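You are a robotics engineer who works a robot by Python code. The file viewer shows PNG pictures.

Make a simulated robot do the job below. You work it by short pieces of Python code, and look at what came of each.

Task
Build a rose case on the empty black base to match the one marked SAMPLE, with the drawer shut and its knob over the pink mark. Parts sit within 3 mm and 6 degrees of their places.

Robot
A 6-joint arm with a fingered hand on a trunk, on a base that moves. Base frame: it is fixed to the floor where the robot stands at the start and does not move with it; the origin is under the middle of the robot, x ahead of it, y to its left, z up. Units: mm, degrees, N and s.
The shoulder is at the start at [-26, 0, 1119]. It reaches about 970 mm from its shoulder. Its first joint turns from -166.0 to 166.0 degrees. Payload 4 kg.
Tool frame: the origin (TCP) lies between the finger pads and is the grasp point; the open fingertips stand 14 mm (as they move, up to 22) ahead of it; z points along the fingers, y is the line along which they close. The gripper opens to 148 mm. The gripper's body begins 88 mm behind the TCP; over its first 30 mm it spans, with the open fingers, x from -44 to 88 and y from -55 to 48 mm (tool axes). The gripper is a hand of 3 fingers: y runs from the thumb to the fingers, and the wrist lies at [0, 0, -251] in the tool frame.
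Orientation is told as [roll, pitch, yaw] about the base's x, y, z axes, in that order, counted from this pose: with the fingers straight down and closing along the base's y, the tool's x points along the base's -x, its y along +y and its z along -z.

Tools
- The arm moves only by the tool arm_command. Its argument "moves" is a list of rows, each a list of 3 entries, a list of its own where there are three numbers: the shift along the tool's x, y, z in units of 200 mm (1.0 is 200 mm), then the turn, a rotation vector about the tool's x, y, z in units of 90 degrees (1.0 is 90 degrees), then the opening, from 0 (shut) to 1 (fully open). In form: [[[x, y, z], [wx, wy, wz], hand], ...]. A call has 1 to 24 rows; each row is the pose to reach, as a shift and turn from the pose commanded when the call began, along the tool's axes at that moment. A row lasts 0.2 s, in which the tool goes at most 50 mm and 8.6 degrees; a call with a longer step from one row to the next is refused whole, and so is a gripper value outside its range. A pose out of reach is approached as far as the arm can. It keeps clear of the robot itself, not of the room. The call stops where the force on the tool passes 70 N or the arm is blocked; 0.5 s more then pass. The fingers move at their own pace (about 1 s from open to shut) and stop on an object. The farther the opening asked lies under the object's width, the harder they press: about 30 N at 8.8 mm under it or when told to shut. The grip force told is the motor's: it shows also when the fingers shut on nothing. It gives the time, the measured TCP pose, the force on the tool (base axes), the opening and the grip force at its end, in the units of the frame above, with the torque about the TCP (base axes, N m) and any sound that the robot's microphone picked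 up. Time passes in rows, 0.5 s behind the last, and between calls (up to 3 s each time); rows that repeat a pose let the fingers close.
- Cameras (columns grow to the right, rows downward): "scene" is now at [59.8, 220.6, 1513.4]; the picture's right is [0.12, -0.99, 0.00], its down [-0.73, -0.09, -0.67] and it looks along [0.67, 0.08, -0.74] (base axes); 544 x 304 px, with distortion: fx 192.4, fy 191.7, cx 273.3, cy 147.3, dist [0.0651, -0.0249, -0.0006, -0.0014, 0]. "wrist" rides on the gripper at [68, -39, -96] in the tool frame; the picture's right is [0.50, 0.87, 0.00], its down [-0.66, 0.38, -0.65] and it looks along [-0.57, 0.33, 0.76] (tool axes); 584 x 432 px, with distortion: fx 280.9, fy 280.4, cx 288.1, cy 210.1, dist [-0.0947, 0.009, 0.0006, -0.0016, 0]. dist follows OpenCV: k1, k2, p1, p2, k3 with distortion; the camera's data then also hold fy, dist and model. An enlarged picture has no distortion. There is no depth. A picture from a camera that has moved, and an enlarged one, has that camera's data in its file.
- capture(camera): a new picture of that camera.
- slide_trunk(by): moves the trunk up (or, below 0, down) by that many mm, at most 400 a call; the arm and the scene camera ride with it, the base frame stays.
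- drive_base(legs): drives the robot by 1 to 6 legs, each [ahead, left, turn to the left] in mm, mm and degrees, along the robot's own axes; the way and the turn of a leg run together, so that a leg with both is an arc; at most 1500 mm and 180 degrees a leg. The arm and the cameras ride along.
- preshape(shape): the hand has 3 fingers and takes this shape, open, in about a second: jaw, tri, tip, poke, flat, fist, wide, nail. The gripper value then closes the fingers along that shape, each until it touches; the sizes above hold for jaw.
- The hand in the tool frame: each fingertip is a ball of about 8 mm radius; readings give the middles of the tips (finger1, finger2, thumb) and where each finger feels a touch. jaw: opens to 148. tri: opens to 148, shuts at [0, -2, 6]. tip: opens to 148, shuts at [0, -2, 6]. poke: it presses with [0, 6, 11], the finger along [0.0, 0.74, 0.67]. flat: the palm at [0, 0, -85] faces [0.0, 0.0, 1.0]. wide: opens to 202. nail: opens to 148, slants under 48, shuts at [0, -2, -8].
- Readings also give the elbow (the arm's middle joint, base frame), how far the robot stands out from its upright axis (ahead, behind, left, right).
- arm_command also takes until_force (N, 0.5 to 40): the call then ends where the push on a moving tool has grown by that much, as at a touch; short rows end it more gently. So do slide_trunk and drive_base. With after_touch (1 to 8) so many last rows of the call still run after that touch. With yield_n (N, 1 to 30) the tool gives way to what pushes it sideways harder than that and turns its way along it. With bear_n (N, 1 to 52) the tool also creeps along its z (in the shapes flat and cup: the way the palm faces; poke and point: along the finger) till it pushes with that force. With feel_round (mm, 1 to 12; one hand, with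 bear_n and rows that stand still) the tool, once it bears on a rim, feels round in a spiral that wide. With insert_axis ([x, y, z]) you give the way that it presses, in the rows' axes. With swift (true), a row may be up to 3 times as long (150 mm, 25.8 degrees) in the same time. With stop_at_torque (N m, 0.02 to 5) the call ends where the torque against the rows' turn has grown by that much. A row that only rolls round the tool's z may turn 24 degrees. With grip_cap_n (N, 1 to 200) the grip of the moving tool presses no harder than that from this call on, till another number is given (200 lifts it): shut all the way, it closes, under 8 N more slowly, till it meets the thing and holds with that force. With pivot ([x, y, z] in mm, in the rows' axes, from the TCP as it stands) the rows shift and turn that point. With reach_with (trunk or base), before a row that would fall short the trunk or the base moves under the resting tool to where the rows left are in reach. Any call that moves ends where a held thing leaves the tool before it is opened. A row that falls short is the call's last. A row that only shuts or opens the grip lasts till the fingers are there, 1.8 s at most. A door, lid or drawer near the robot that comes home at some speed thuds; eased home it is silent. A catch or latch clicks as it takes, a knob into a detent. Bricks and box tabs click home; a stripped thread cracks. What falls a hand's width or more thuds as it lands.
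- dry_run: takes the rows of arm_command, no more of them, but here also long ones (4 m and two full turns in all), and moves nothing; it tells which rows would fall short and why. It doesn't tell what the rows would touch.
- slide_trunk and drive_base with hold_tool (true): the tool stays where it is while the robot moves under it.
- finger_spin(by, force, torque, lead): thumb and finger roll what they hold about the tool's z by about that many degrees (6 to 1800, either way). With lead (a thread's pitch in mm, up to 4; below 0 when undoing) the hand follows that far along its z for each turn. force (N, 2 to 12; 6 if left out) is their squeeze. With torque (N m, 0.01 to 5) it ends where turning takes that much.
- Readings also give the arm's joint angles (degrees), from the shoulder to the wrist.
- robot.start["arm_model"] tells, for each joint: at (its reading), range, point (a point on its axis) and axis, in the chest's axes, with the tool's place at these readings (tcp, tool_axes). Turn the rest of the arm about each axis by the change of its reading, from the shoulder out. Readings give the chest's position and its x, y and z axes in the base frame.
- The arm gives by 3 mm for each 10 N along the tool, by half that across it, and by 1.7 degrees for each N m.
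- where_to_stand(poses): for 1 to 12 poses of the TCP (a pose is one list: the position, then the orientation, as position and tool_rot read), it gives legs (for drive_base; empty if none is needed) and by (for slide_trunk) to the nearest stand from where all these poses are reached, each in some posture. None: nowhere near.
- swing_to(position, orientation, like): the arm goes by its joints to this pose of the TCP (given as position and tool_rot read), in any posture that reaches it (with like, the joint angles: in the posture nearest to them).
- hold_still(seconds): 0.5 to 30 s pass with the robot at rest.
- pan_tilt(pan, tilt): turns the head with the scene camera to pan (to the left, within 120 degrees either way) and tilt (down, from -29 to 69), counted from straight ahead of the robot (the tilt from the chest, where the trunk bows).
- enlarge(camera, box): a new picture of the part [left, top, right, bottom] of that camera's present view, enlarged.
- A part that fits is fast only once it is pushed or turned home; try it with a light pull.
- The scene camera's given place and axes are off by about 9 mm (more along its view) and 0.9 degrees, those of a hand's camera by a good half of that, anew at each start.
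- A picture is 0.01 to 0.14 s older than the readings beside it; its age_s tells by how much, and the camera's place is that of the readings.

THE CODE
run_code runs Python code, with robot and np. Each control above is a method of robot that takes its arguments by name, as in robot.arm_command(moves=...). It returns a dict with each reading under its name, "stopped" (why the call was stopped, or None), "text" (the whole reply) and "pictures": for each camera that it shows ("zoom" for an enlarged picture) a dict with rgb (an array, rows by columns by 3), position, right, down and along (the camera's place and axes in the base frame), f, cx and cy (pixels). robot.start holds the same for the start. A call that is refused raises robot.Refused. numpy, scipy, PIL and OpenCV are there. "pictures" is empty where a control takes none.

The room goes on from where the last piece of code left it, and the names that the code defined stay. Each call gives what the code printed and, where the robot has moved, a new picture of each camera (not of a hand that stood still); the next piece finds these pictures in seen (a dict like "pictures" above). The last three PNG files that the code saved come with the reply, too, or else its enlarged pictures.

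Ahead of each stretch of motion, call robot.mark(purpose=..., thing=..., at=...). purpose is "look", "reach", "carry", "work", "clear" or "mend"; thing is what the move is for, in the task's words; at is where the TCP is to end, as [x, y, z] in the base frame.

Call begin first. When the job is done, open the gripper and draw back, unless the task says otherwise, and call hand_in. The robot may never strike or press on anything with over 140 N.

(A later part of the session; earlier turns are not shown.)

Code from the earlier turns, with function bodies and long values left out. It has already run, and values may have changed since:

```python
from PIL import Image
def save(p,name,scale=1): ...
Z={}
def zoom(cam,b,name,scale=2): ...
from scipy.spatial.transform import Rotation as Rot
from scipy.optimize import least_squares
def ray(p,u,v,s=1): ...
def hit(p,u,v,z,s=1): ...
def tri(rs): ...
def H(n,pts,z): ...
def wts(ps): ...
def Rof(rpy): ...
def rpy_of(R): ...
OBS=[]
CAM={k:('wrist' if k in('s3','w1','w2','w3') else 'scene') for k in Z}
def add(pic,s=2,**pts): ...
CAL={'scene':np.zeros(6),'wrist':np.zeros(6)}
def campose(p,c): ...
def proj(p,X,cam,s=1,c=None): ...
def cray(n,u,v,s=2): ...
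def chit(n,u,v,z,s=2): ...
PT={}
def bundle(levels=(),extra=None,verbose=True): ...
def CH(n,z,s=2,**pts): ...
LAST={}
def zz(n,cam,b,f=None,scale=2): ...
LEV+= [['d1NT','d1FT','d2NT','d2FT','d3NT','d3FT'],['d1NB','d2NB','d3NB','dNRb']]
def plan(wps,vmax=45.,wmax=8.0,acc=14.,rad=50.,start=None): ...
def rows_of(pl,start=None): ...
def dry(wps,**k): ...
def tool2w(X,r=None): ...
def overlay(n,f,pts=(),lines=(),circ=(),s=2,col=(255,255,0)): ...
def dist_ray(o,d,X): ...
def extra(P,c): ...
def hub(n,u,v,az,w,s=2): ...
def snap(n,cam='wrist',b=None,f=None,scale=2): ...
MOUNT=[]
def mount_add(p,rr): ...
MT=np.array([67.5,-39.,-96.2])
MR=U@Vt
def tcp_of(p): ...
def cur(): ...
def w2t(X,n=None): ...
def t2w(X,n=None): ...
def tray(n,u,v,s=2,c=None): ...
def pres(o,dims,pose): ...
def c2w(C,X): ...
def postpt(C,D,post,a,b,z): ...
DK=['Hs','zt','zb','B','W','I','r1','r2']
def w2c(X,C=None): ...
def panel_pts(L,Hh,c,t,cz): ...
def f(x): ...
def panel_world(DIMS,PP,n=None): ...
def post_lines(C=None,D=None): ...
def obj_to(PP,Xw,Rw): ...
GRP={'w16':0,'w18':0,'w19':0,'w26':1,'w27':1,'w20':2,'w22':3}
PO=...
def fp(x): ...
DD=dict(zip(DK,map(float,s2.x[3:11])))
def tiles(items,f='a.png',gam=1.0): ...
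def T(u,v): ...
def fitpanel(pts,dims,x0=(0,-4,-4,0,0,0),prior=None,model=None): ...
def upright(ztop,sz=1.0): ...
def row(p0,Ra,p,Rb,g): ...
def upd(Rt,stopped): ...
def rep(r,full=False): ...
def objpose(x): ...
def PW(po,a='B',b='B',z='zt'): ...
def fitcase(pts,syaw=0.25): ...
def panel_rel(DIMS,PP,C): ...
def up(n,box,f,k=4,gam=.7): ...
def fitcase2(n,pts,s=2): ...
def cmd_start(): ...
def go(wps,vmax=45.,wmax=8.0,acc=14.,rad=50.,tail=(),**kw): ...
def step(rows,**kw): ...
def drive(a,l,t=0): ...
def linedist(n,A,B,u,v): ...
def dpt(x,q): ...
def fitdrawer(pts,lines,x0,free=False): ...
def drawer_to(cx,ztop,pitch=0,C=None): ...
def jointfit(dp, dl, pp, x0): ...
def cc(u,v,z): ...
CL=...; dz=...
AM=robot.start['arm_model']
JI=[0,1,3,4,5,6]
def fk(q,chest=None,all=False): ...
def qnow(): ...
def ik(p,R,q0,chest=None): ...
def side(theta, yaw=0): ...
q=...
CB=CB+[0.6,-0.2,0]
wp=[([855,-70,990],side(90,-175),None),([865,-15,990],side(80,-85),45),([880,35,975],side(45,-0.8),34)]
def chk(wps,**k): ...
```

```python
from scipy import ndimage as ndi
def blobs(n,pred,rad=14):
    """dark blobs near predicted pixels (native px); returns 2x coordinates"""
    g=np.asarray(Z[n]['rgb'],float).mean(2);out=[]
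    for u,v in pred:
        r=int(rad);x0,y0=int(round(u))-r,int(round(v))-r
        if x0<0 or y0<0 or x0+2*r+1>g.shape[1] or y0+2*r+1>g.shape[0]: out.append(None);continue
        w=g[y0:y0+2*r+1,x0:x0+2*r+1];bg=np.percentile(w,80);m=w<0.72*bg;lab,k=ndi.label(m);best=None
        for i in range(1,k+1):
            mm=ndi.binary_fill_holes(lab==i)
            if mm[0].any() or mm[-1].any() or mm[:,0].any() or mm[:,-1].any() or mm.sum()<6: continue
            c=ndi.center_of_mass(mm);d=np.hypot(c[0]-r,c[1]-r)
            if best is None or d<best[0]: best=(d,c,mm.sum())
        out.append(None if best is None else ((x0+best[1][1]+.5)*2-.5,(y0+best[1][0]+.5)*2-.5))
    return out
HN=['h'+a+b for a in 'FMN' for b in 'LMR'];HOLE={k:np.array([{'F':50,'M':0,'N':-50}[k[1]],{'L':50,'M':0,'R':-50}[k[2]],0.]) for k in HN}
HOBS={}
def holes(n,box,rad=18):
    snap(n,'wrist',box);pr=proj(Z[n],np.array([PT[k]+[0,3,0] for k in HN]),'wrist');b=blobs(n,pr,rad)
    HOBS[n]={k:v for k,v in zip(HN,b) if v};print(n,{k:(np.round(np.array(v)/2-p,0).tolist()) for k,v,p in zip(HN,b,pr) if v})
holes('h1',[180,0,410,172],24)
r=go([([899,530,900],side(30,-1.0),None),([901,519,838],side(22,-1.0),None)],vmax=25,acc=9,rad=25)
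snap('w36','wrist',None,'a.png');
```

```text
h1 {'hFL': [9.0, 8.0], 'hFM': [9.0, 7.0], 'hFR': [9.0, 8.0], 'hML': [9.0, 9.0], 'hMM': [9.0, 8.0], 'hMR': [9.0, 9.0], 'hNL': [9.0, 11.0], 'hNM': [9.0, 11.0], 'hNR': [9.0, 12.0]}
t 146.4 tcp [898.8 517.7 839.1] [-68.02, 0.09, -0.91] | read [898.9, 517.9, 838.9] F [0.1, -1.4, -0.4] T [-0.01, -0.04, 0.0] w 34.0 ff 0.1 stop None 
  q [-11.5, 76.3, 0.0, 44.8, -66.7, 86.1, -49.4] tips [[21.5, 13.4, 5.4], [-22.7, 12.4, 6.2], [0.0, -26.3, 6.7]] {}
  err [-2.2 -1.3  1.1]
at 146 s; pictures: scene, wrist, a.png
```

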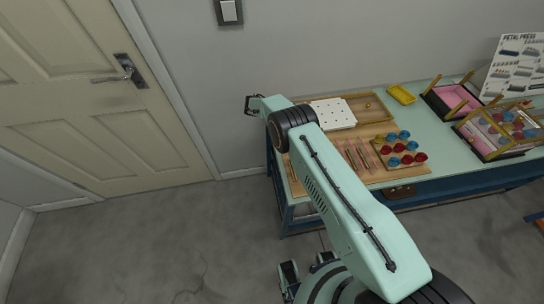

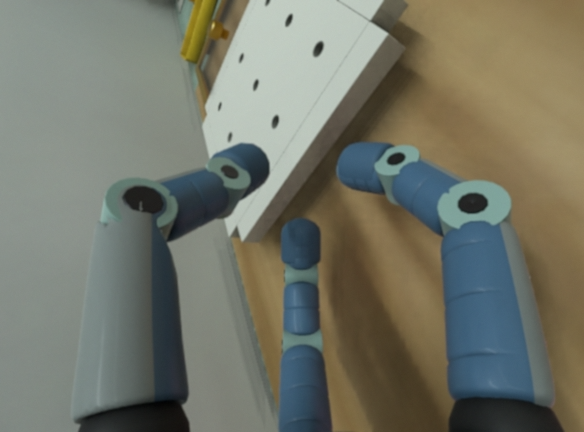

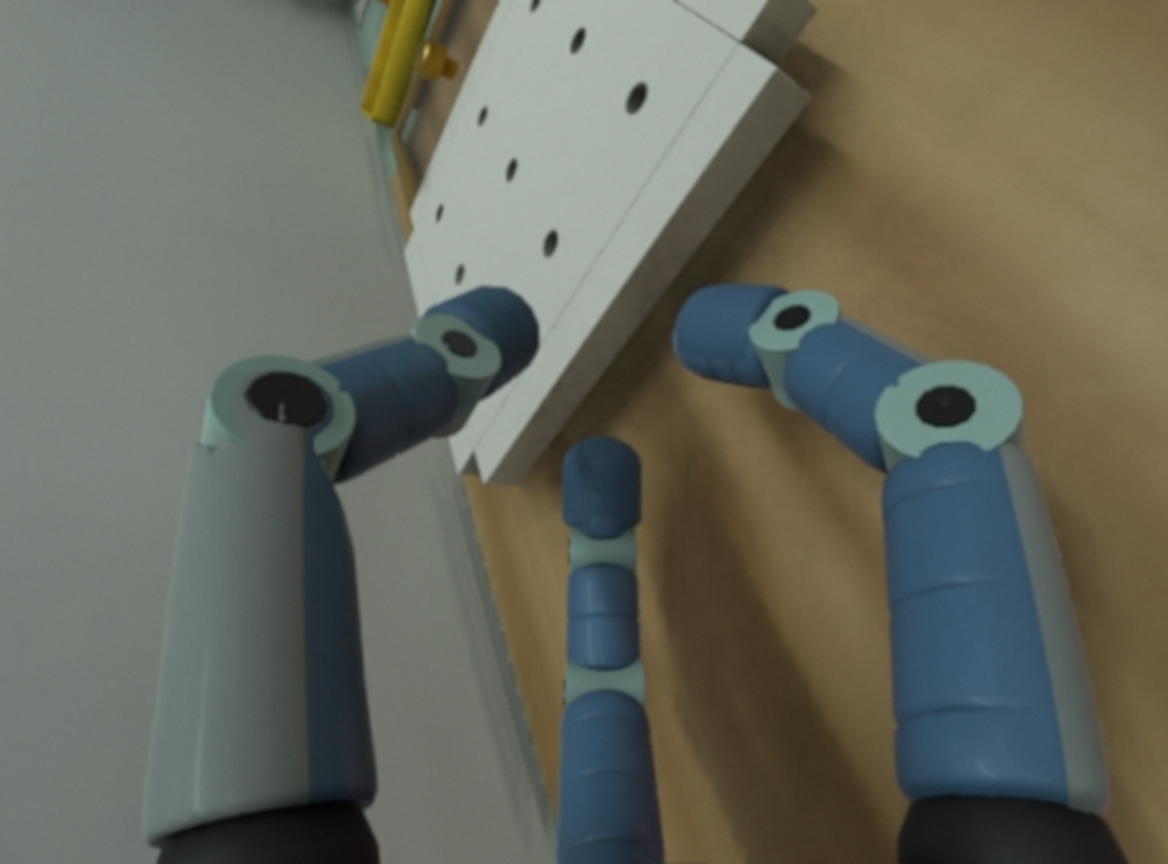

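```python
holes('h2',[190,0,420,172],30)
for n in ('w2','w7','w9'): HOBS[n]={o[1]:o[2:4] for o in OBS if o[0]==n and o[1] in HN}
HOBS['w30']=dict(hNL=(380,464),hML=(479.5,501),hMM=(442.5,553),hFR=(489,618),hNR=(329.5,569),hNM=(352,522),hMR=(412,595),hFM=(525,580))
HOBS['w36']=dict(hNL=(637,98),hNM=(578,40),hML=(551,243),hMM=(512,170),hMR=(483,116),hFM=(460,274),hFR=(439.5,213))
EDG={'w36':[((-1,1,0),(778,67)),((-1,1,1),(810,97)),((1,1,0),(487,483)),((1,1,1),(520,484))],'w9':[((-1,1,0),(263,292)),((1,1,0),(277,627)),((-1,1,1),(301,256))]}
VS=['w2','w7','w9','w30','h1','h2','w36'];VI=dict(w2=0,w7=1,w9=2,w30=3,h1=4,h2=5,w36=5);ST=dict(w2=0,w7=1,w9=1,w30=2,h1=3,h2=3,w36=3)
def gb(x):
    c=x[:6];P=x[6:9];Rz=Rot.from_euler('z',x[9],degrees=True).as_matrix();sc=x[10];tw,tl,th=x[11:14];vo=x[14:50].reshape(6,6);so=x[50:62].reshape(4,3);r=[]
    for n in VS:
        i=VI[n];o=np.array(Z[n]['position']);Q=Rot.from_rotvec(np.radians(vo[i,3:])).as_matrix()
        Xs=[HOLE[k]*sc for k in HOBS[n]]+[np.array([q[0]*tw,q[1]*tl,-q[2]*th]) for q,_ in EDG.get(n,[])];uv=list(HOBS[n].values())+[u for _,u in EDG.get(n,[])]
        X=np.array(Xs)@Rz.T+P+vo[i,:3]+so[ST[n]];X=(X-o)@Q.T+o
        r.append(((proj(Z[n],X,'wrist',2,c)-np.array(uv))/1.0).ravel())
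    r+=[(vo/[.8,.8,.8,.08,.08,.08]).ravel(),(so/[1.5,1.5,.7]).ravel(),c/[.6,.6,.6,6,6,8]]
    extra(None,{'wrist':c});a,b,m,t=extra.v;r.append([(a-b)/.5,m/.35])
    return np.concatenate(r)
x0=np.r_[CAL['wrist'],PT['hMM'],-0.8,1,75,91,12.5,np.zeros(48)]
sb=least_squares(gb,x0,loss='soft_l1');sd=np.sqrt(np.diag(np.linalg.inv(sb.jac.T@sb.jac)))
print(np.round(sb.x[:14],3).tolist(),'\nsd',np.round(sd[:14],3).tolist(),np.sqrt(np.mean(sb.fun**2)));print(sb.x[14:50].reshape(6,6),sb.x[50:].reshape(4,3));gb(sb.x);print(extra.v)
print('cam in tool old',MT+MR@CAL['wrist'][3:],'new',MT+MR@sb.x[3:6],'mount mean',np.mean([m[0] for m in MOUNT],0))
```

```text
h2 {'hFM': [17.0, 10.0], 'hFR': [15.0, 9.0], 'hMM': [20.0, 10.0], 'hMR': [17.0, 10.0]}
[-0.477, 0.027, -0.1, -6.11, -1.723, -0.314, 901.484, 390.751, 823.617, -0.85, 1.0, 74.932, 90.895, 13.461] 
sd [0.085, 0.083, 0.105, 0.326, 1.323, 2.202, 1.519, 1.144, 1.796, 0.113, 0.002, 0.301, 0.281, 0.344] 0.47273950568818446
[[-0.  -0.1 -0.1  0.   0.  -0. ]
 [ 0.1  0.1  0.5  0.  -0.  -0. ]
 [-0.1 -0.1  0.  -0.  -0.   0. ]
 [ 0.1  0.1  0.   0.  -0.  -0. ]
 [ 0.8  0.2 -0.8  0.  -0.   0. ]
 [-1.  -0.2  0.2 -0.1  0.  -0. ]] [[-0.1 -0.2 -0.1]
 [-0.  -0.1  0.4]
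 [ 0.3  0.2  0. ]
 [-0.2  0.1 -0.3]]
(np.float64(7.409882545934088), np.float64(7.326652659936744), np.float64(-0.13555007034183086), np.float64(8.11192207772007))
cam in tool old [  67.8  -47.  -103.3] new [ 65.8 -45.  -95.3] mount mean [ 67.4 -38.9 -96.4]
at 146 s; pictures: 370_zoom.png
```

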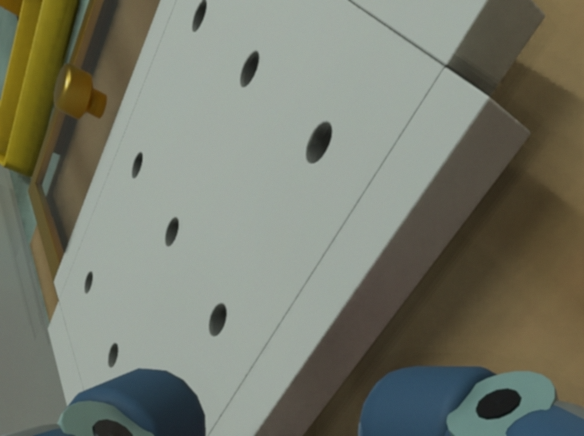

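```python
CAL['wrist']=sb.x[:6].copy();CW=CAL['wrist'].copy();PLC=sb.x[6:10].copy()
for nm,a_,b_ in [('d1FT',(594,818),(456,562)),('d1NT',(1056,92),(840,45)),('d3FT',(135,628),(105,443))]: print(nm,tri([cray('w8',*a_),cray('w12',*b_)]))
OBS[:]=[o for o in OBS if o[1] not in('sNL','bNL','brNR','dNRb','d1NB','d1NT') ]
bundle(LEV,lambda P,c:np.r_[(c['wrist']-CW)/[.02,.02,.02,.1,.2,.3],(P('hMM')-PLC[:3])/.5],verbose=False);CAL['wrist']=CW.copy()
for n in ['d2NT','d2FT','d2NB','d3NB','dNL','hMM','pNL','pNLb','rbNR','lNL','sFL','bFL']: print(n,PT[n])
def fp(x):
    C=x[:3];D=dict(zip(DK,x[3:11]));off=x[11:].reshape(-1,3)
    return np.concatenate([(proj(Z[n],postpt(C,D,po,a,b,z)+(off[GRP[n]] if n in GRP else 0),CAM[n],2)[0]-[u,v])/sg for n,po,a,b,z,u,v,sg in PO]+[x[11:]/0.8])
s2=least_squares(fp,np.r_[863,-215,-.8,[DD[k] for k in DK],np.zeros(12)],loss='soft_l1');DD=dict(zip(DK,map(float,s2.x[3:11])));print(np.round(s2.x[:3],2).tolist(),{k:round(v,2) for k,v in DD.items()},np.sqrt(np.mean(s2.fun**2)))
CB=fitcase2('s21',{('FL','0','0','zt'):(366,83),('FR','0','0','zt'):(707,49) ,('NL','0','0','zt'):(503,348),('NR','0','0','zt'):(874,301)} and {('FL','0','0','zt'):(366,83),('NL','0','0','zt'):(503,348),('NR','0','0','zt'):(874,301)})
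print('plate now',PLC,'tips',t2w(LAST['fingertips']))
```

```text
d1FT (array([744.5, 643.4, 832.7]), [0.0, 0.0])
d1NT (array([587.2, 645.8, 831.7]), [0.1, 0.1])
d3FT (array([741.5, 543.5, 834.1]), [0.1, 0.1])
cal [-0.11, 0.57, -0.34, 5.1, 0.82, 27.64, -0.63, 0.03, -0.21, -6.1, -1.78, -0.29] 
sd [0.04, 0.03, 0.02, 0.52, 0.75, 0.53, 0.03, 0.02, 0.03, 0.1, 0.2, 0.29] rms 0.9087617222956408
  bad ('k3', 'rbNR') [-0.4  5. ]
  bad ('w7', 'pLF') [-0.  -4.3]
  bad ('w7', 'lNL') [-0.2 -5.5]
d2NT [584.6 596.3 834.2]
d2FT [743.2 593.3 834.2]
d2NB [583.4 595.6 793.5]
d3NB [582.7 545.9 793.5]
dNL [805.7 655.3 831.7]
hMM [901.7 391.6 825.3]
pNL [812.3 467.8 825.3]
pNLb [811.5 468.1 812.1]
rbNR [583.8 131.9 802.2]
lNL [827.6 292.5 802.1]
sFL [ 730.5 -128.8  911.6]
bFL [ 964.  -117.1  791.4]
[864.15, -213.0, -0.88] {'Hs': 90.17, 'zt': 908.22, 'zb': 794.11, 'B': 8.36, 'W': 14.46, 'I': 9.48, 'r1': 2.49, 'r2': 6.81} 0.7148096903082912
[ 860.6 -214.8   -2. ] 0.4652409835483765
plate now [901.5 390.8 823.6  -0.9] tips [[877.3 518.1 824.7]
 [921.5 516.3 825.3]
 [898.6 501.7 861. ]]
at 146 s; pictures: none, as the robot has not moved
```

```python
def box_lines(c,hw,z):
    return [[c[0]-hw,c[1]-hw,z],[c[0]+hw,c[1]-hw,z],[c[0]+hw,c[1]+hw,z],[c[0]-hw,c[1]+hw,z],[c[0]-hw,c[1]-hw,z]]
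ims=[]
for n,bx in (('w2',(60,110,380,260)),('w7',(210,130,530,280))):
    p=dict(Z[n]);p['rgb']=np.clip((p['rgb']/255.)**0.55*290,0,255);Z['tmp']=p;CAM['tmp']='wrist'
    overlay('tmp','t.png',lines=[box_lines(PLC,50,788)],s=3);ims.append(np.array(Image.open('t.png').crop([3*v for v in bx])))
Image.fromarray(np.vstack(ims)).save('a.png')
import os;os.remove('t.png')
```

```text
at 146 s; pictures: a.png
```

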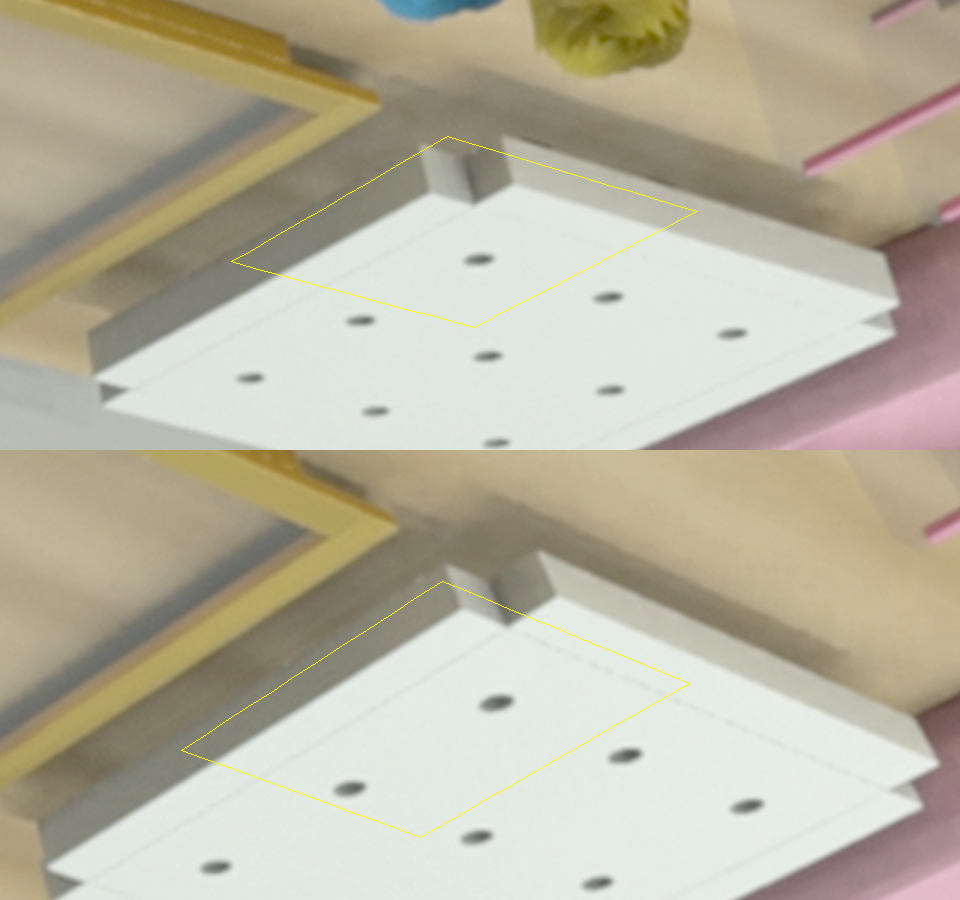

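```python
print(chit('w2',(60+540/3)*2,(110+144/3)*2,788),chit('w2',(60+660/3)*2,(110+182/3)*2,788))
R22=side(22,-0.85);xc=902.0
r=go([([xc,508,814.5],R22,None),([xc-0.6,455.5,814.0],R22,None)],vmax=5,acc=5,rad=12,until_force=2.0)
snap('w37','wrist',None,'a.png');print(t2w(LAST['fingertips']))
```

```text
[841.3 367.6 788. ] [842.2 416.4 788. ]
t 149.9 tcp [903.8 454.9 816.4] [-67.99, 0.04, -0.81] | read [902.7, 455.6, 814.1] F [0.0, -0.3, 0.5] T [-0.01, 0.0, 0.01] w 34.0 ff 0.1 stop None 
  q [-6.3, 78.3, 0.0, 44.7, -69.5, 81.3, -49.3] tips [[21.5, 13.4, 5.4], [-22.7, 12.4, 6.2], [0.0, -26.3, 6.7]] {}
  err [ 2.4 -0.6  2.4]
[[882.3 455.2 802. ]
 [926.5 453.5 802.6]
 [903.6 438.8 838.3]]
at 150 s; pictures: scene, wrist, a.png
```

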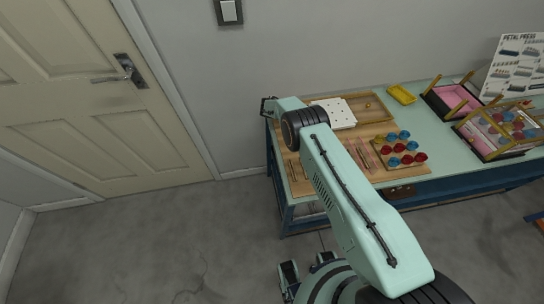

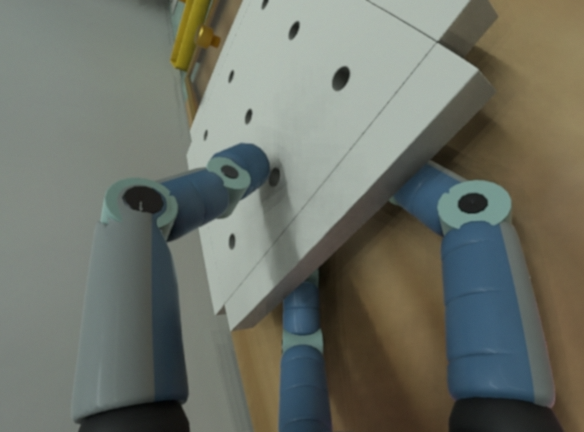

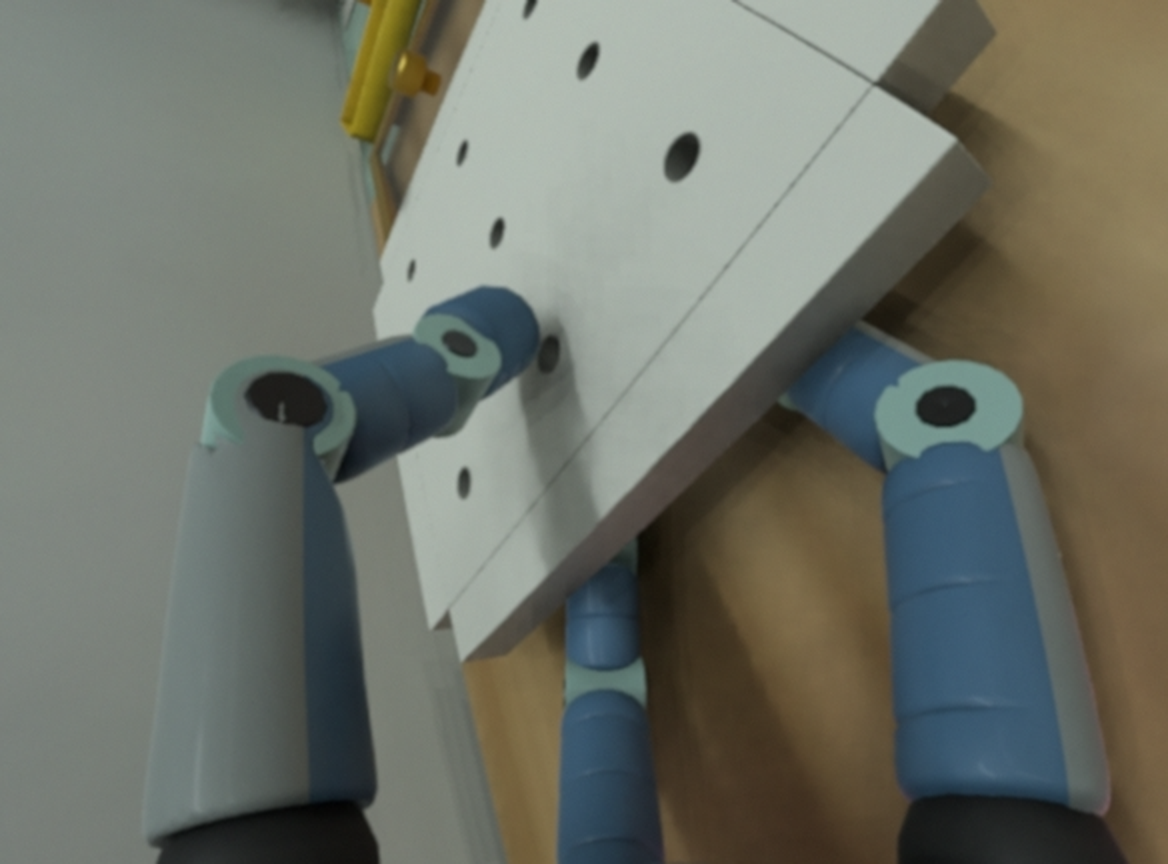

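```python
def platepose(n,pts,edges=(),x0=None):
    """plate frame: x,y like the base, z up, origin at the top's middle; returns world pose"""
    Xs=np.array([HOLE[k] for k in pts]+[np.array([q[0],q[1],-q[2]],float) for q,_ in edges]);uv=np.array(list(pts.values())+[u for _,u in edges],float)
    def g(x): return (proj(Z[n],Xs@Rot.from_euler('xyz',x[3:],degrees=True).as_matrix().T+x[:3],CAM[n],2)-uv).ravel()
    s=least_squares(g,x0 if x0 is not None else np.r_[PLC[:3],0,0,-1],loss='soft_l1');print('plate',np.round(s.x,2).tolist(),'rms',round(float(np.sqrt(np.mean(s.fun**2))),2));return s.x
xp=platepose('w37',dict(hNL=(682,157),hNM=(588,61),hMM=(497,233),hMR=(462,153),hFR=(411.5,270),hFL=(464,483),hML=(549,354)),[((-74.9,90.9,0),(957,138)),((74.9,90.9,0),(464,662)),((-74.9,74.9,0),(875,84))])
tip=np.array([0,12.9,6.]);pt=t2w(tip)[0];wps=[]
for k in (.33,.66,1):
    R=side(22-13*k,-0.85);wps.append((pt+[-1.5*k,-0.5*k,15*k]-R@tip,R,None))
robot.mark(purpose='reach',thing='white rose plate',at=wps[-1][0].round().tolist())
r=go(wps,vmax=12,wmax=2.2,acc=6,rad=3,tail=[22,0],grip_cap_n=200)
print(r['text']);snap('w38','wrist',None,'a.png');
```

```text
plate [902.92, 390.1, 825.67, -0.1, 0.01, -0.72] rms 0.87
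t 152.9 tcp [901.  458.8 830.1] [-80.82, -0.13, -1.04] | read [901.8, 458.1, 829.6] F [-1.2, -0.3, 0.5] T [0.01, 0.03, 0.0] w 20.3 ff 29.7 stop None 
  q [-7.8, 85.9, 0.0, 35.2, -78.4, 91.4, -50.0] tips [[4.7, 8.0, 0.6], [-5.0, 8.1, 1.1], [0.1, -16.5, 5.9]] {'mean force': [0.0, -0.16, -0.12], 'touch': [[2.4, 3.8, 3.0], [-3.2, 3.8, 2.7], [-0.7, -12.0, 4.3]]}
  err [-1.3  1.3 -0.8]
t: 152.9
position: [901.8, 458.1, 829.6]
tool_rot: [-80.8, -0.1, -1.1]
wrist_force: [-1.2, -0.3, 0.5]
mean force: [0.0, -0.16, -0.12]
torque: [0.01, 0.03, 0.0]
grip_width: 20.3
finger_force: 29.7
shape: jaw
fingertips: [[4.7, 8.0, 0.6], [-5.0, 8.1, 1.1], [0.1, -16.5, 5.9]]
touch: [[2.4, 3.8, 3.0], [-3.2, 3.8, 2.7], [-0.7, -12.0, 4.3]]
joint angles: [-7.8, 85.9, 0.0, 35.2, -78.4, 91.4, -50.0]
elbow: [617.9, 663.2, 1058.4]
joints allow a turn about the tool's z of: [220.0, -120.0]
trunk travel left (down, up): [-269.0, 48.0]
robot x, y, heading: [276.6, 614.6, -0.5]
stands out: [686.0, 282.0, 347.0, 260.0]
chest position: [218.3, 614.4, 1122.9]
chest axes: [[0.9904, -0.0038, -0.1382], [0.0039, 1.0, 0.0], [0.1382, -0.0005, 0.9904]]
head pan, tilt: [-12.0, 55.9]
stops so far: 2
at 153 s; pictures: scene, wrist, a.png
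```

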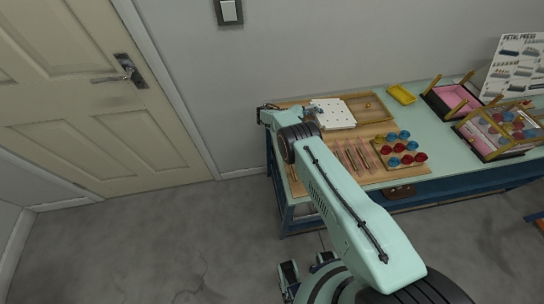

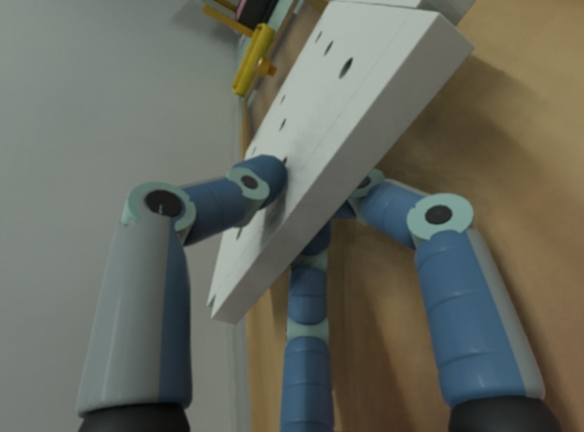

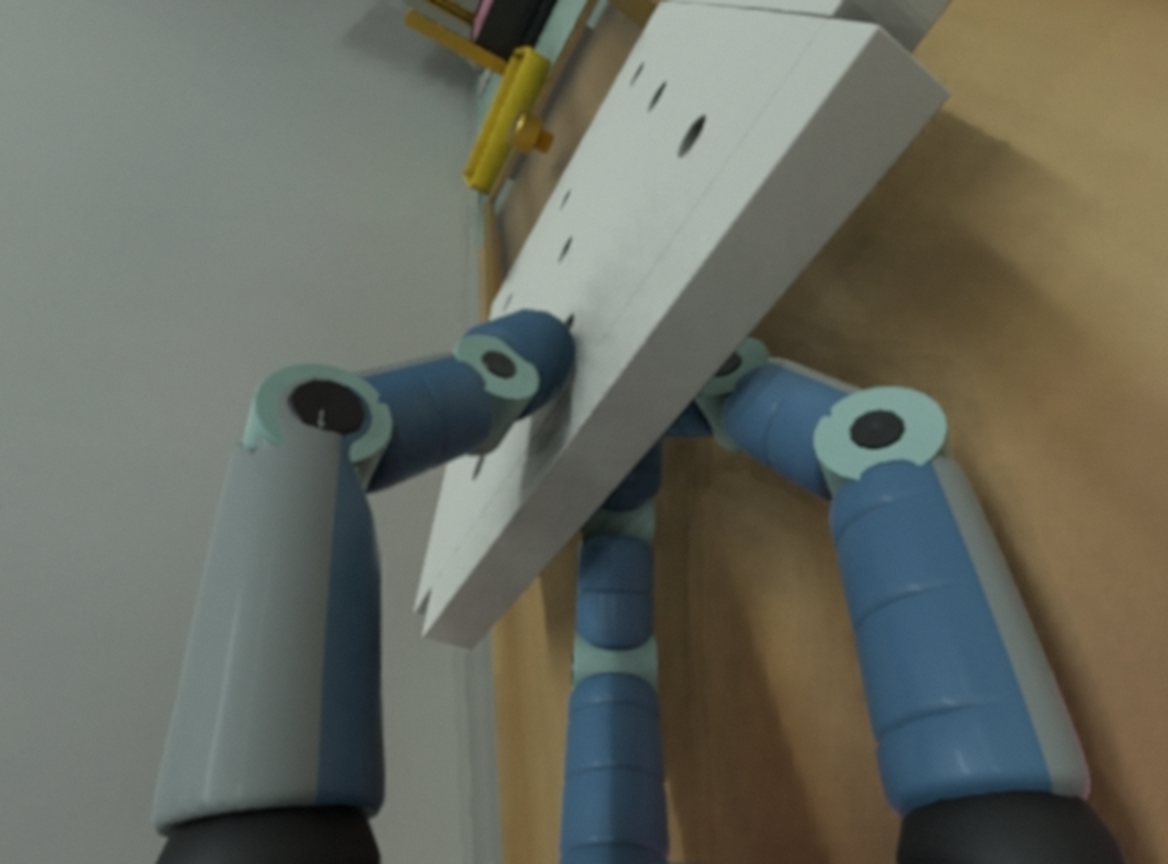

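```python
xp=platepose('w38',dict(hNL=(692,135),hNM=(657,96),hNR=(637,73),hMM=(566,248),hMR=(566,198),hFL=(478,466)),[((-74.9,90.9,0),(878,25)),((-74.9,90.9,13.4),(949,95)),((74.9,90.9,0),(422,636)),((74.9,90.9,13.4),(472,648))],np.r_[xp[:3]+[0,0,5],9,0,-1])
p=cur()[0]
robot.mark(purpose='carry',thing='white rose plate',at=[861,-150,860])
r=go([(p+[0,0,45],None,None)],vmax=14,acc=5)
snap('w39','wrist',None,'a.png');
```

```text
plate [899.07, 389.64, 830.58, 9.45, -0.38, 1.25] rms 0.89
t 154.5 tcp [900.3 458.5 875.1] [-80.92, 0.02, -0.86] | read [900.1, 457.7, 873.0] F [-0.2, 0.4, -1.6] T [0.15, -0.02, 0.01] w 20.2 ff 29.6 stop None 
  q [-7.7, 77.5, 0.0, 45.6, -78.5, 91.0, -48.2] tips [[4.7, 8.0, 0.6], [-5.0, 8.1, 1.1], [-0.1, -16.0, 3.6]] {'touch': [None, None, [0.4, -11.8, 3.8]]}
  err [-0.7 -0.4 -0. ]
at 155 s; pictures: scene, wrist, a.png
```

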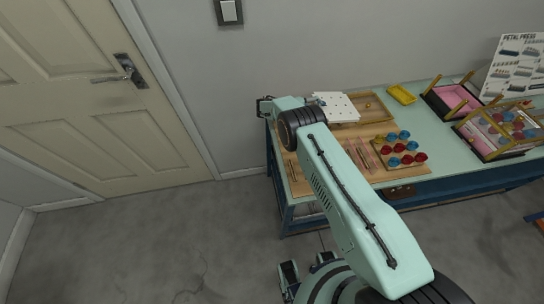

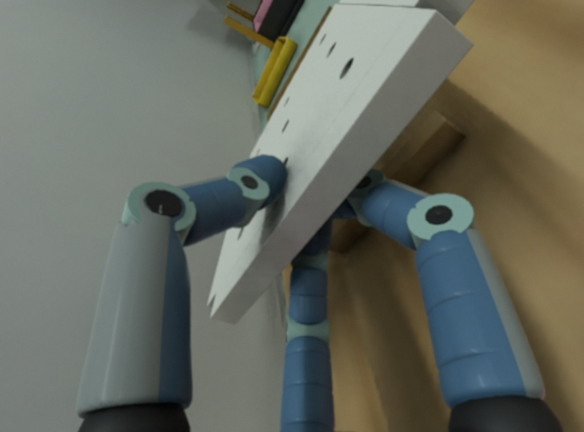

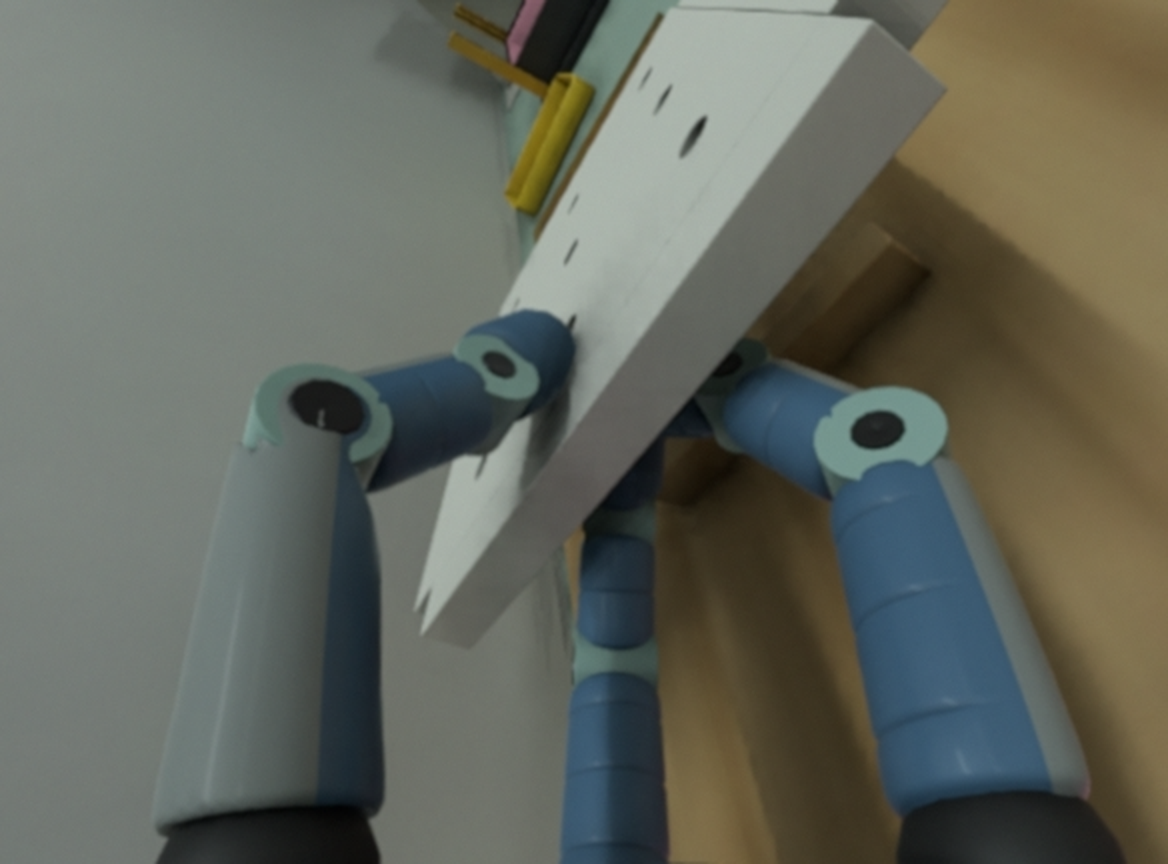

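```python
wp=[([880,456,950],side(6,-2),None),([868,445,985],side(4,-3.5),None)]
if chk(wp,vmax=30):
    r=go(wp,vmax=30,acc=8)
    if not r['stopped']: r=drive(-5,-515)
snap('w40','wrist',None,'a.png');snap('s22','scene',[265,55,405,155],'b.png');
```

```text
6 rows; min [ -8.1  61.7  48.2 -80.5  91.4 -47.6] max [ -7.3  75.5  64.2 -78.6  95.5 -45.4] end [ -7.3  61.7  64.2 -80.5  95.5 -45.4] err 0.0 maxstep [0.4 3.5 4.4 0.5 1.1 1. ]
t 156.3 tcp [870.1 444.7 984.4] [-86.09, 0.28, -3.65] | read [869.6, 443.4, 983.9] F [0.7, 0.0, -2.1] T [0.13, -0.03, -0.01] w 20.2 ff 29.4 stop None 
  q [-7.1, 62.2, 0.0, 63.3, -80.6, 95.5, -46.0] tips [[4.7, 8.0, 0.6], [-5.0, 8.1, 1.1], [-0.1, -16.0, 3.6]] {'touch': [None, None, [-0.1, -12.2, 3.4]]}
  err [ 2.1 -0.3 -0.6]
t 161.5 tcp [864.9 -77.5 984.9] [-86.1, 0.29, -3.22] | read [865.6, -77.6, 983.5] F [0.6, 1.0, -2.2] T [0.09, 0.0, 0.02] w 20.2 ff 29.8 stop None 
  q [-7.1, 62.2, 0.0, 63.2, -80.6, 95.5, -46.0] tips [[4.7, 8.0, 0.6], [-5.0, 8.1, 1.1], [-0.1, -16.0, 3.6]] {'touch': [None, None, [-0.6, -11.9, 3.6]]}
[264.6, 89.2, 0.2] [213.1, 90.5, 1124.4] [0.9904, 0.0022, -0.1384]
at 161 s; pictures: scene, wrist, a.png, b.png
```

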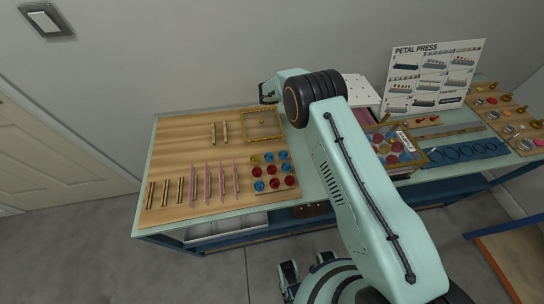

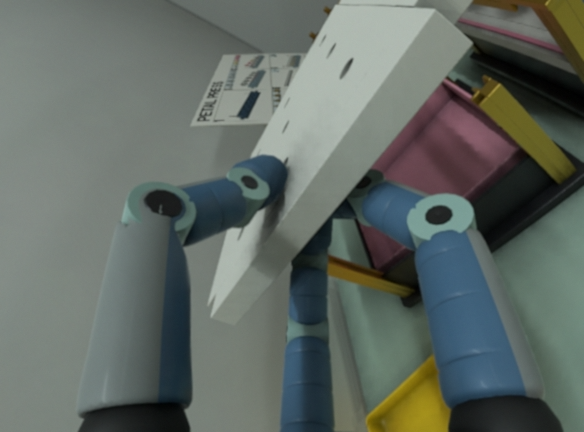

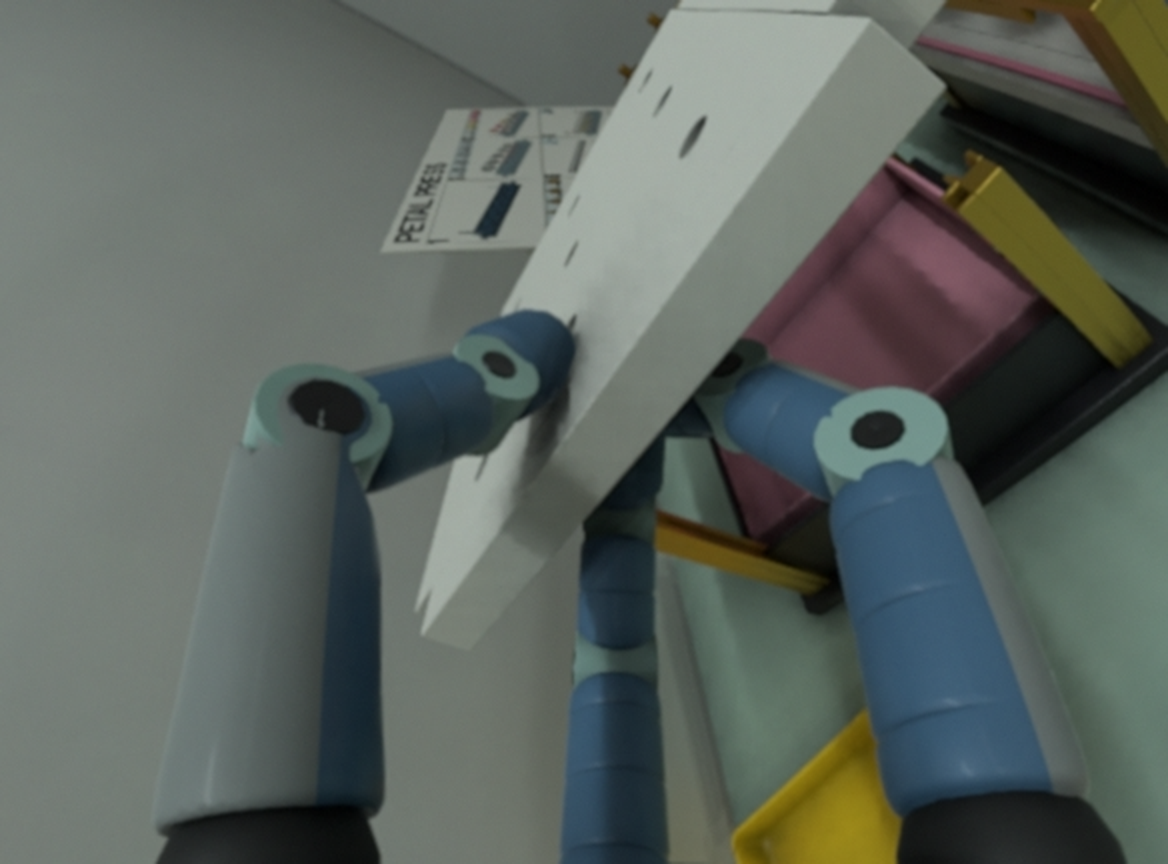

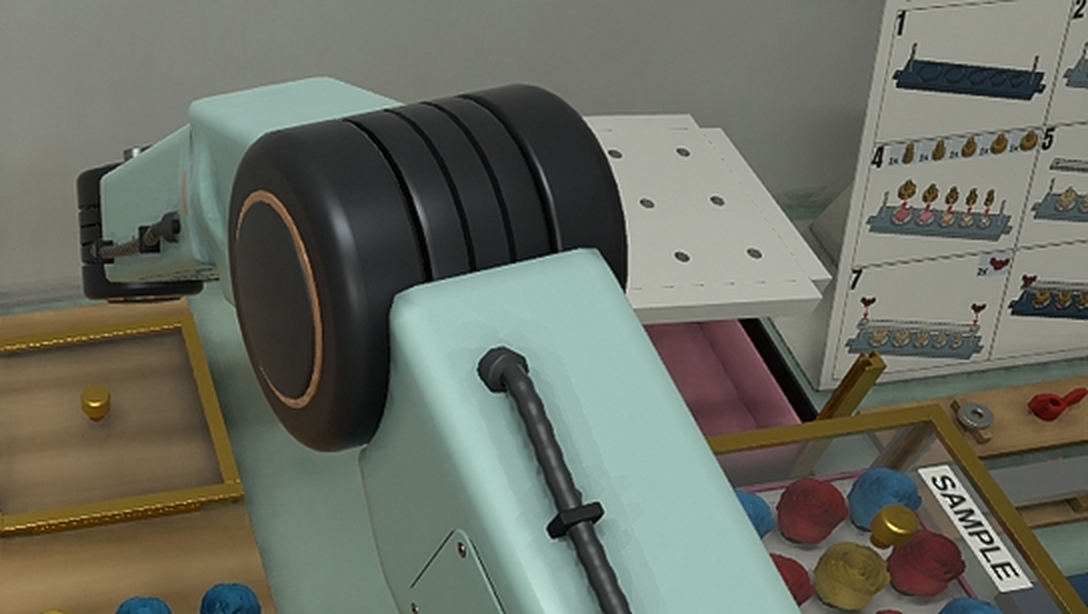

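```python
tiles([('t1','wrist',[425,36],55),('t2','wrist',[225,295],49),('t3','wrist',[490,95],49),('t4','wrist',[385,285],55),('t5','wrist',[330,45],49),('t6','wrist',[550,165],49)],gam=.75)
```

```text
at 161 s; pictures: a.png
```

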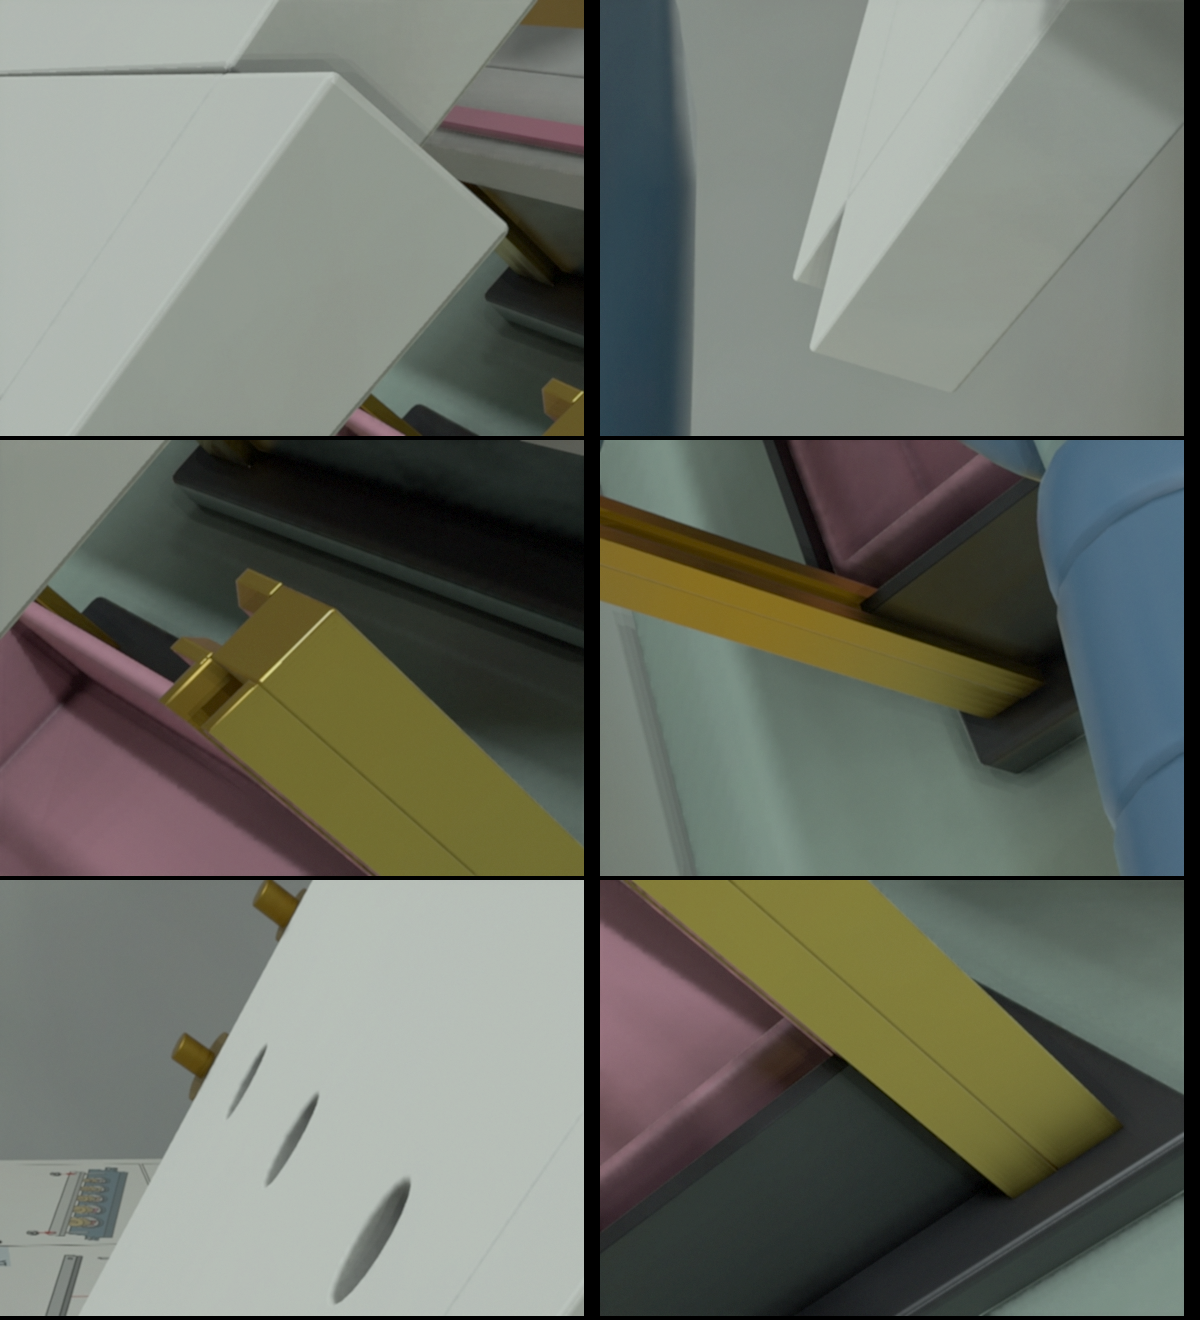

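```python
def fitplate(pts,extra_obs=(),x0=None,dims=(74.9,90.9,13.4),free=False):
    o=[(T(u,v),k) for k,(u,v) in pts.items()]
    def X(k,d):
        if isinstance(k,str): return HOLE[k]
        m={1:d[0],2:d[1]};return np.array([np.sign(k[0])*m[abs(k[0])],np.sign(k[1])*m[abs(k[1])],-k[2]*d[2]])
    def g(x):
        R=Rot.from_euler('xyz',x[3:6],degrees=True).as_matrix();d=x[6:9]
        r=[(proj(Z[n],R@X(k,d)+x[:3],CAM[n],2)[0]-[u,v])/3 for (n,u,v),k in o]
        r+=[(proj(Z[n],R@X(k,d)+x[:3]+(x[9:12] if CAM[n]=='scene' else 0),CAM[n],2)[0]-uv)/1.2 for n,k,uv in extra_obs]
        return np.r_[np.concatenate(r),(d-dims)/(.25 if free else .01),x[9:12]/2]
    s=least_squares(g,np.r_[x0,dims,0,0,0],loss='soft_l1');print('plate',np.round(s.x,2).tolist(),'rms',round(float(np.sqrt(np.mean(s.fun**2))),2),'sd',np.round(np.sqrt(np.diag(np.linalg.inv(s.jac.T@s.jac)))[:6],2).tolist());return s.x
ex=[('s22','hFR',(684,152.5)),('s22','hMR',(717,201)),('s22','hNR',(754.5,254)),('s22','hMM',(647,204)),('s22','hNM',(682,257)),('s22',(-2,-1,0),(822,296)),('s22',(-1,-2,0),(832,280)),('s22',(1,-2,0),(722,128)),('s22',(2,-1,0),(690,114)),('w40','hMM',(571,254)),('w40','hMR',(573,207)),('w40','hFL',(481,468))]
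xp=fitplate({(-1,2,0):(335,70),(-1,2,1):(510,231),(-1,1,0):(226,71),(1,2,0):(809,350),(1,2,1):(953,392),(2,1,0):(793,278),(1,1,0):(847,199),'hNL':(372,1240),'hNM':(292,1139),'hNR':(247,1081)},ex,[865,-146,982,7,0,-1],free=True)
DD['zb']=791.5
CL,dz=fitcase({('NL','0','0','zt'):(333,609),('NL','B','0','zt'):(260,683),('NL','W','0','zt'):(208,730),('NL','0','W','zt'):(248,569),('NL','0','0','zb'):(1122,1127),('NL','B','0','zb'):(1057,1168),('NL','W','0','zb'):(1012,1198),('FL','0','0','zb'):(992,718),('FL','W','0','zb'):(1045,686)},syaw=.3)
for k,uv in {('NL','0','0','zt'):(333,609),('NL','0','0','zb'):(1122,1127),('FL','0','0','zb'):(992,718)}.items(): n,u,v=T(*uv);print(k,proj(Z[n],postpt(CL,DD,*k)+[0,0,dz],'wrist',2)[0]-[u,v])
print('scene NR',chit('s22',887,370,DD['zt']),postpt(CL,DD,'NR','0','0','zt'))
```

```text
plate [860.66, -145.48, 989.35, 6.21, 0.48, -0.57, 74.88, 90.39, 13.64, -0.13, -0.01, 0.23] rms 0.67 sd [0.08, 0.26, 0.12, 0.07, 0.06, 0.09]
case off [0.39, 0.05, -0.37, 0.17] rms 2.4
('NL', '0', '0', 'zt') [-6.5 -0. ]
('NL', '0', '0', 'zb') [1.8 4.4]
('FL', '0', '0', 'zb') [17.1 -1.8]
scene NR [ 764.3 -300.3  908.2] [ 768.  -302.   908.2]
at 161 s; pictures: none, as the robot has not moved
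```

```python
po={('NL','0','0','zt'):(333,609),('NL','B','0','zt'):(260,683),('NL','W','0','zt'):(208,730),('NL','0','W','zt'):(248,569),('NL','0','0','zb'):(1122,1127),('NL','B','0','zb'):(1057,1168),('NL','W','0','zb'):(1012,1198),('FL','0','0','zb'):(992,718),('FL','W','0','zb'):(1045,686)}
cp={}
for i,nm in enumerate(['t1','t2','t3','t4','t5','t6']): Z['P'+nm]=Z[nm];CAM['P'+nm]='wrist'
PO2=[('P'+T(u,v)[0],)+k+T(u,v)[1:]+(3,) for k,(u,v) in po.items()]
PO2+=[('s21','FL','0','0','zt',366,83,1.5),('s21','NL','0','0','zt',503,348,1.5),('s21','NR','0','0','zt',874,301,1.5),('s21','NL','0','0','zb',424,498,1.5),('s15','FR','0','0','zt',707,69,1.5),('s15','FL','0','0','zt',364,107,1.5),('s15','NL','0','0','zt',481,378,1.5),('s15','NR','0','0','zt',863,328,1.5)]
G2={'s21':0,'s15':1}
def fq(x):
    D=dict(zip(DK,x[:8]));C1=x[8:11];C2=x[11:14];off=x[14:26].reshape(-1,3);o2=x[26:35].reshape(-1,3);r=[]
    for n,p_,a,b,z,u,v,sg in PO:
        if CAM[n]=='wrist': r.append((proj(Z[n],postpt(C1,D,p_,a,b,z)+(off[GRP[n]] if n in GRP else 0),'wrist',2)[0]-[u,v])/sg)
    for n,p_,a,b,z,u,v,sg in PO2: r.append((proj(Z[n],postpt(C2,D,p_,a,b,z)+o2[G2.get(n,2)],CAM[n],2)[0]-[u,v])/sg)
    return np.concatenate(r+[off.ravel()/.8,(o2/np.array([[2],[2],[.8]])).ravel()])
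s3=least_squares(fq,np.r_[[DD[k] for k in DK],864,-213,-.9,CB,np.zeros(21)],loss='soft_l1');sd=np.sqrt(np.diag(np.linalg.inv(s3.jac.T@s3.jac)))
print({k:(round(float(v),2),round(float(e),2)) for k,v,e in zip(DK,s3.x,sd)},s3.x[8:14],s3.x[26:].reshape(3,3),np.sqrt(np.mean(s3.fun**2)));print(np.round(s3.fun[-21-34:-21].reshape(-1,2),1).tolist())
```

```text
{'Hs': (90.57, 0.32), 'zt': (907.95, 0.71), 'zb': (793.26, 1.06), 'B': (8.42, 0.07), 'W': (14.54, 0.08), 'I': (9.54, 0.07), 'r1': (2.5, 0.18), 'r2': (6.86, 0.19)} [ 864.6 -213.3   -0.9  861.2 -214.5   -2. ] [[ 0.  -0.4  0.3]
 [-0.4  0.2  0.9]
 [ 0.1  0.   0.4]] 0.7639158218057686
[[0.1, 0.6], [-0.2, -1.1], [0.9, 0.2], [-0.5, 1.4], [-0.2, -0.4], [0.5, 0.2], [0.8, -0.4], [-1.5, 0.4], [-0.3, -2.2], [-0.2, 0.2], [-0.4, -0.7], [-0.2, -0.4], [1.2, 1.7], [-2.4, 0.3], [0.0, 0.1], [1.2, -0.4], [0.0, 0.1]]
at 161 s; pictures: none, as the robot has not moved
```

```python
DD=dict(zip(DK,map(float,s3.x[:8])));CB=s3.x[11:14].copy();GL=DD['Hs']-(DD['r1']+DD['r2'])/2;PD=tuple(xp[6:9])
def inhand(xp):
    p0,Rt=cur();return Rt.T@(xp[:3]-p0),Rt.T@Rot.from_euler('xyz',xp[3:6],degrees=True).as_matrix()
PLP,PLR=inhand(xp);print(PLP)
def plate_to(cx,cy,z,roll,C):
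    Rw=Rot.from_euler('xyz',[roll,0,C[2]],degrees=True).as_matrix();R=Rw@PLR.T;return c2w(C,[cx,cy,z])[0]-R@PLP,R
p,R=plate_to(0,0.5,940.5,9.3,CB);print(p,rpy_of(R))
r=go([(p+[0,6,16],R,None),(p,R,None)],vmax=16,acc=6,rad=12)
tiles([('t1','wrist',PW('NL'),60),('t2','wrist',PW('FL'),60),('t3','scene',PW('NR'),18),('t4','scene',PW('FR'),18)],gam=.75)
```

```text
[ 0.4 -9.1 67.7]
[ 867.2 -145.9  939.8] [-83.   -0.   -4.7]
t 163.3 tcp [ 867.4 -146.8  940.6] [-83.11, 0.14, -4.6] | read [867.4, -146.0, 939.0] F [0.5, 0.0, -2.3] T [0.12, 0.01, -0.04] w 20.2 ff 30.0 stop None 
  q [-0.9, 66.5, 0.0, 59.7, -81.2, 89.4, -45.6] tips [[4.7, 8.0, 0.6], [-5.0, 8.1, 1.1], [-0.1, -16.0, 3.6]] {'touch': [None, None, [-0.1, -11.7, 4.5]]}
  err [ 0.2 -0.9  0.8]
at 163 s; pictures: scene, wrist, a.png
```

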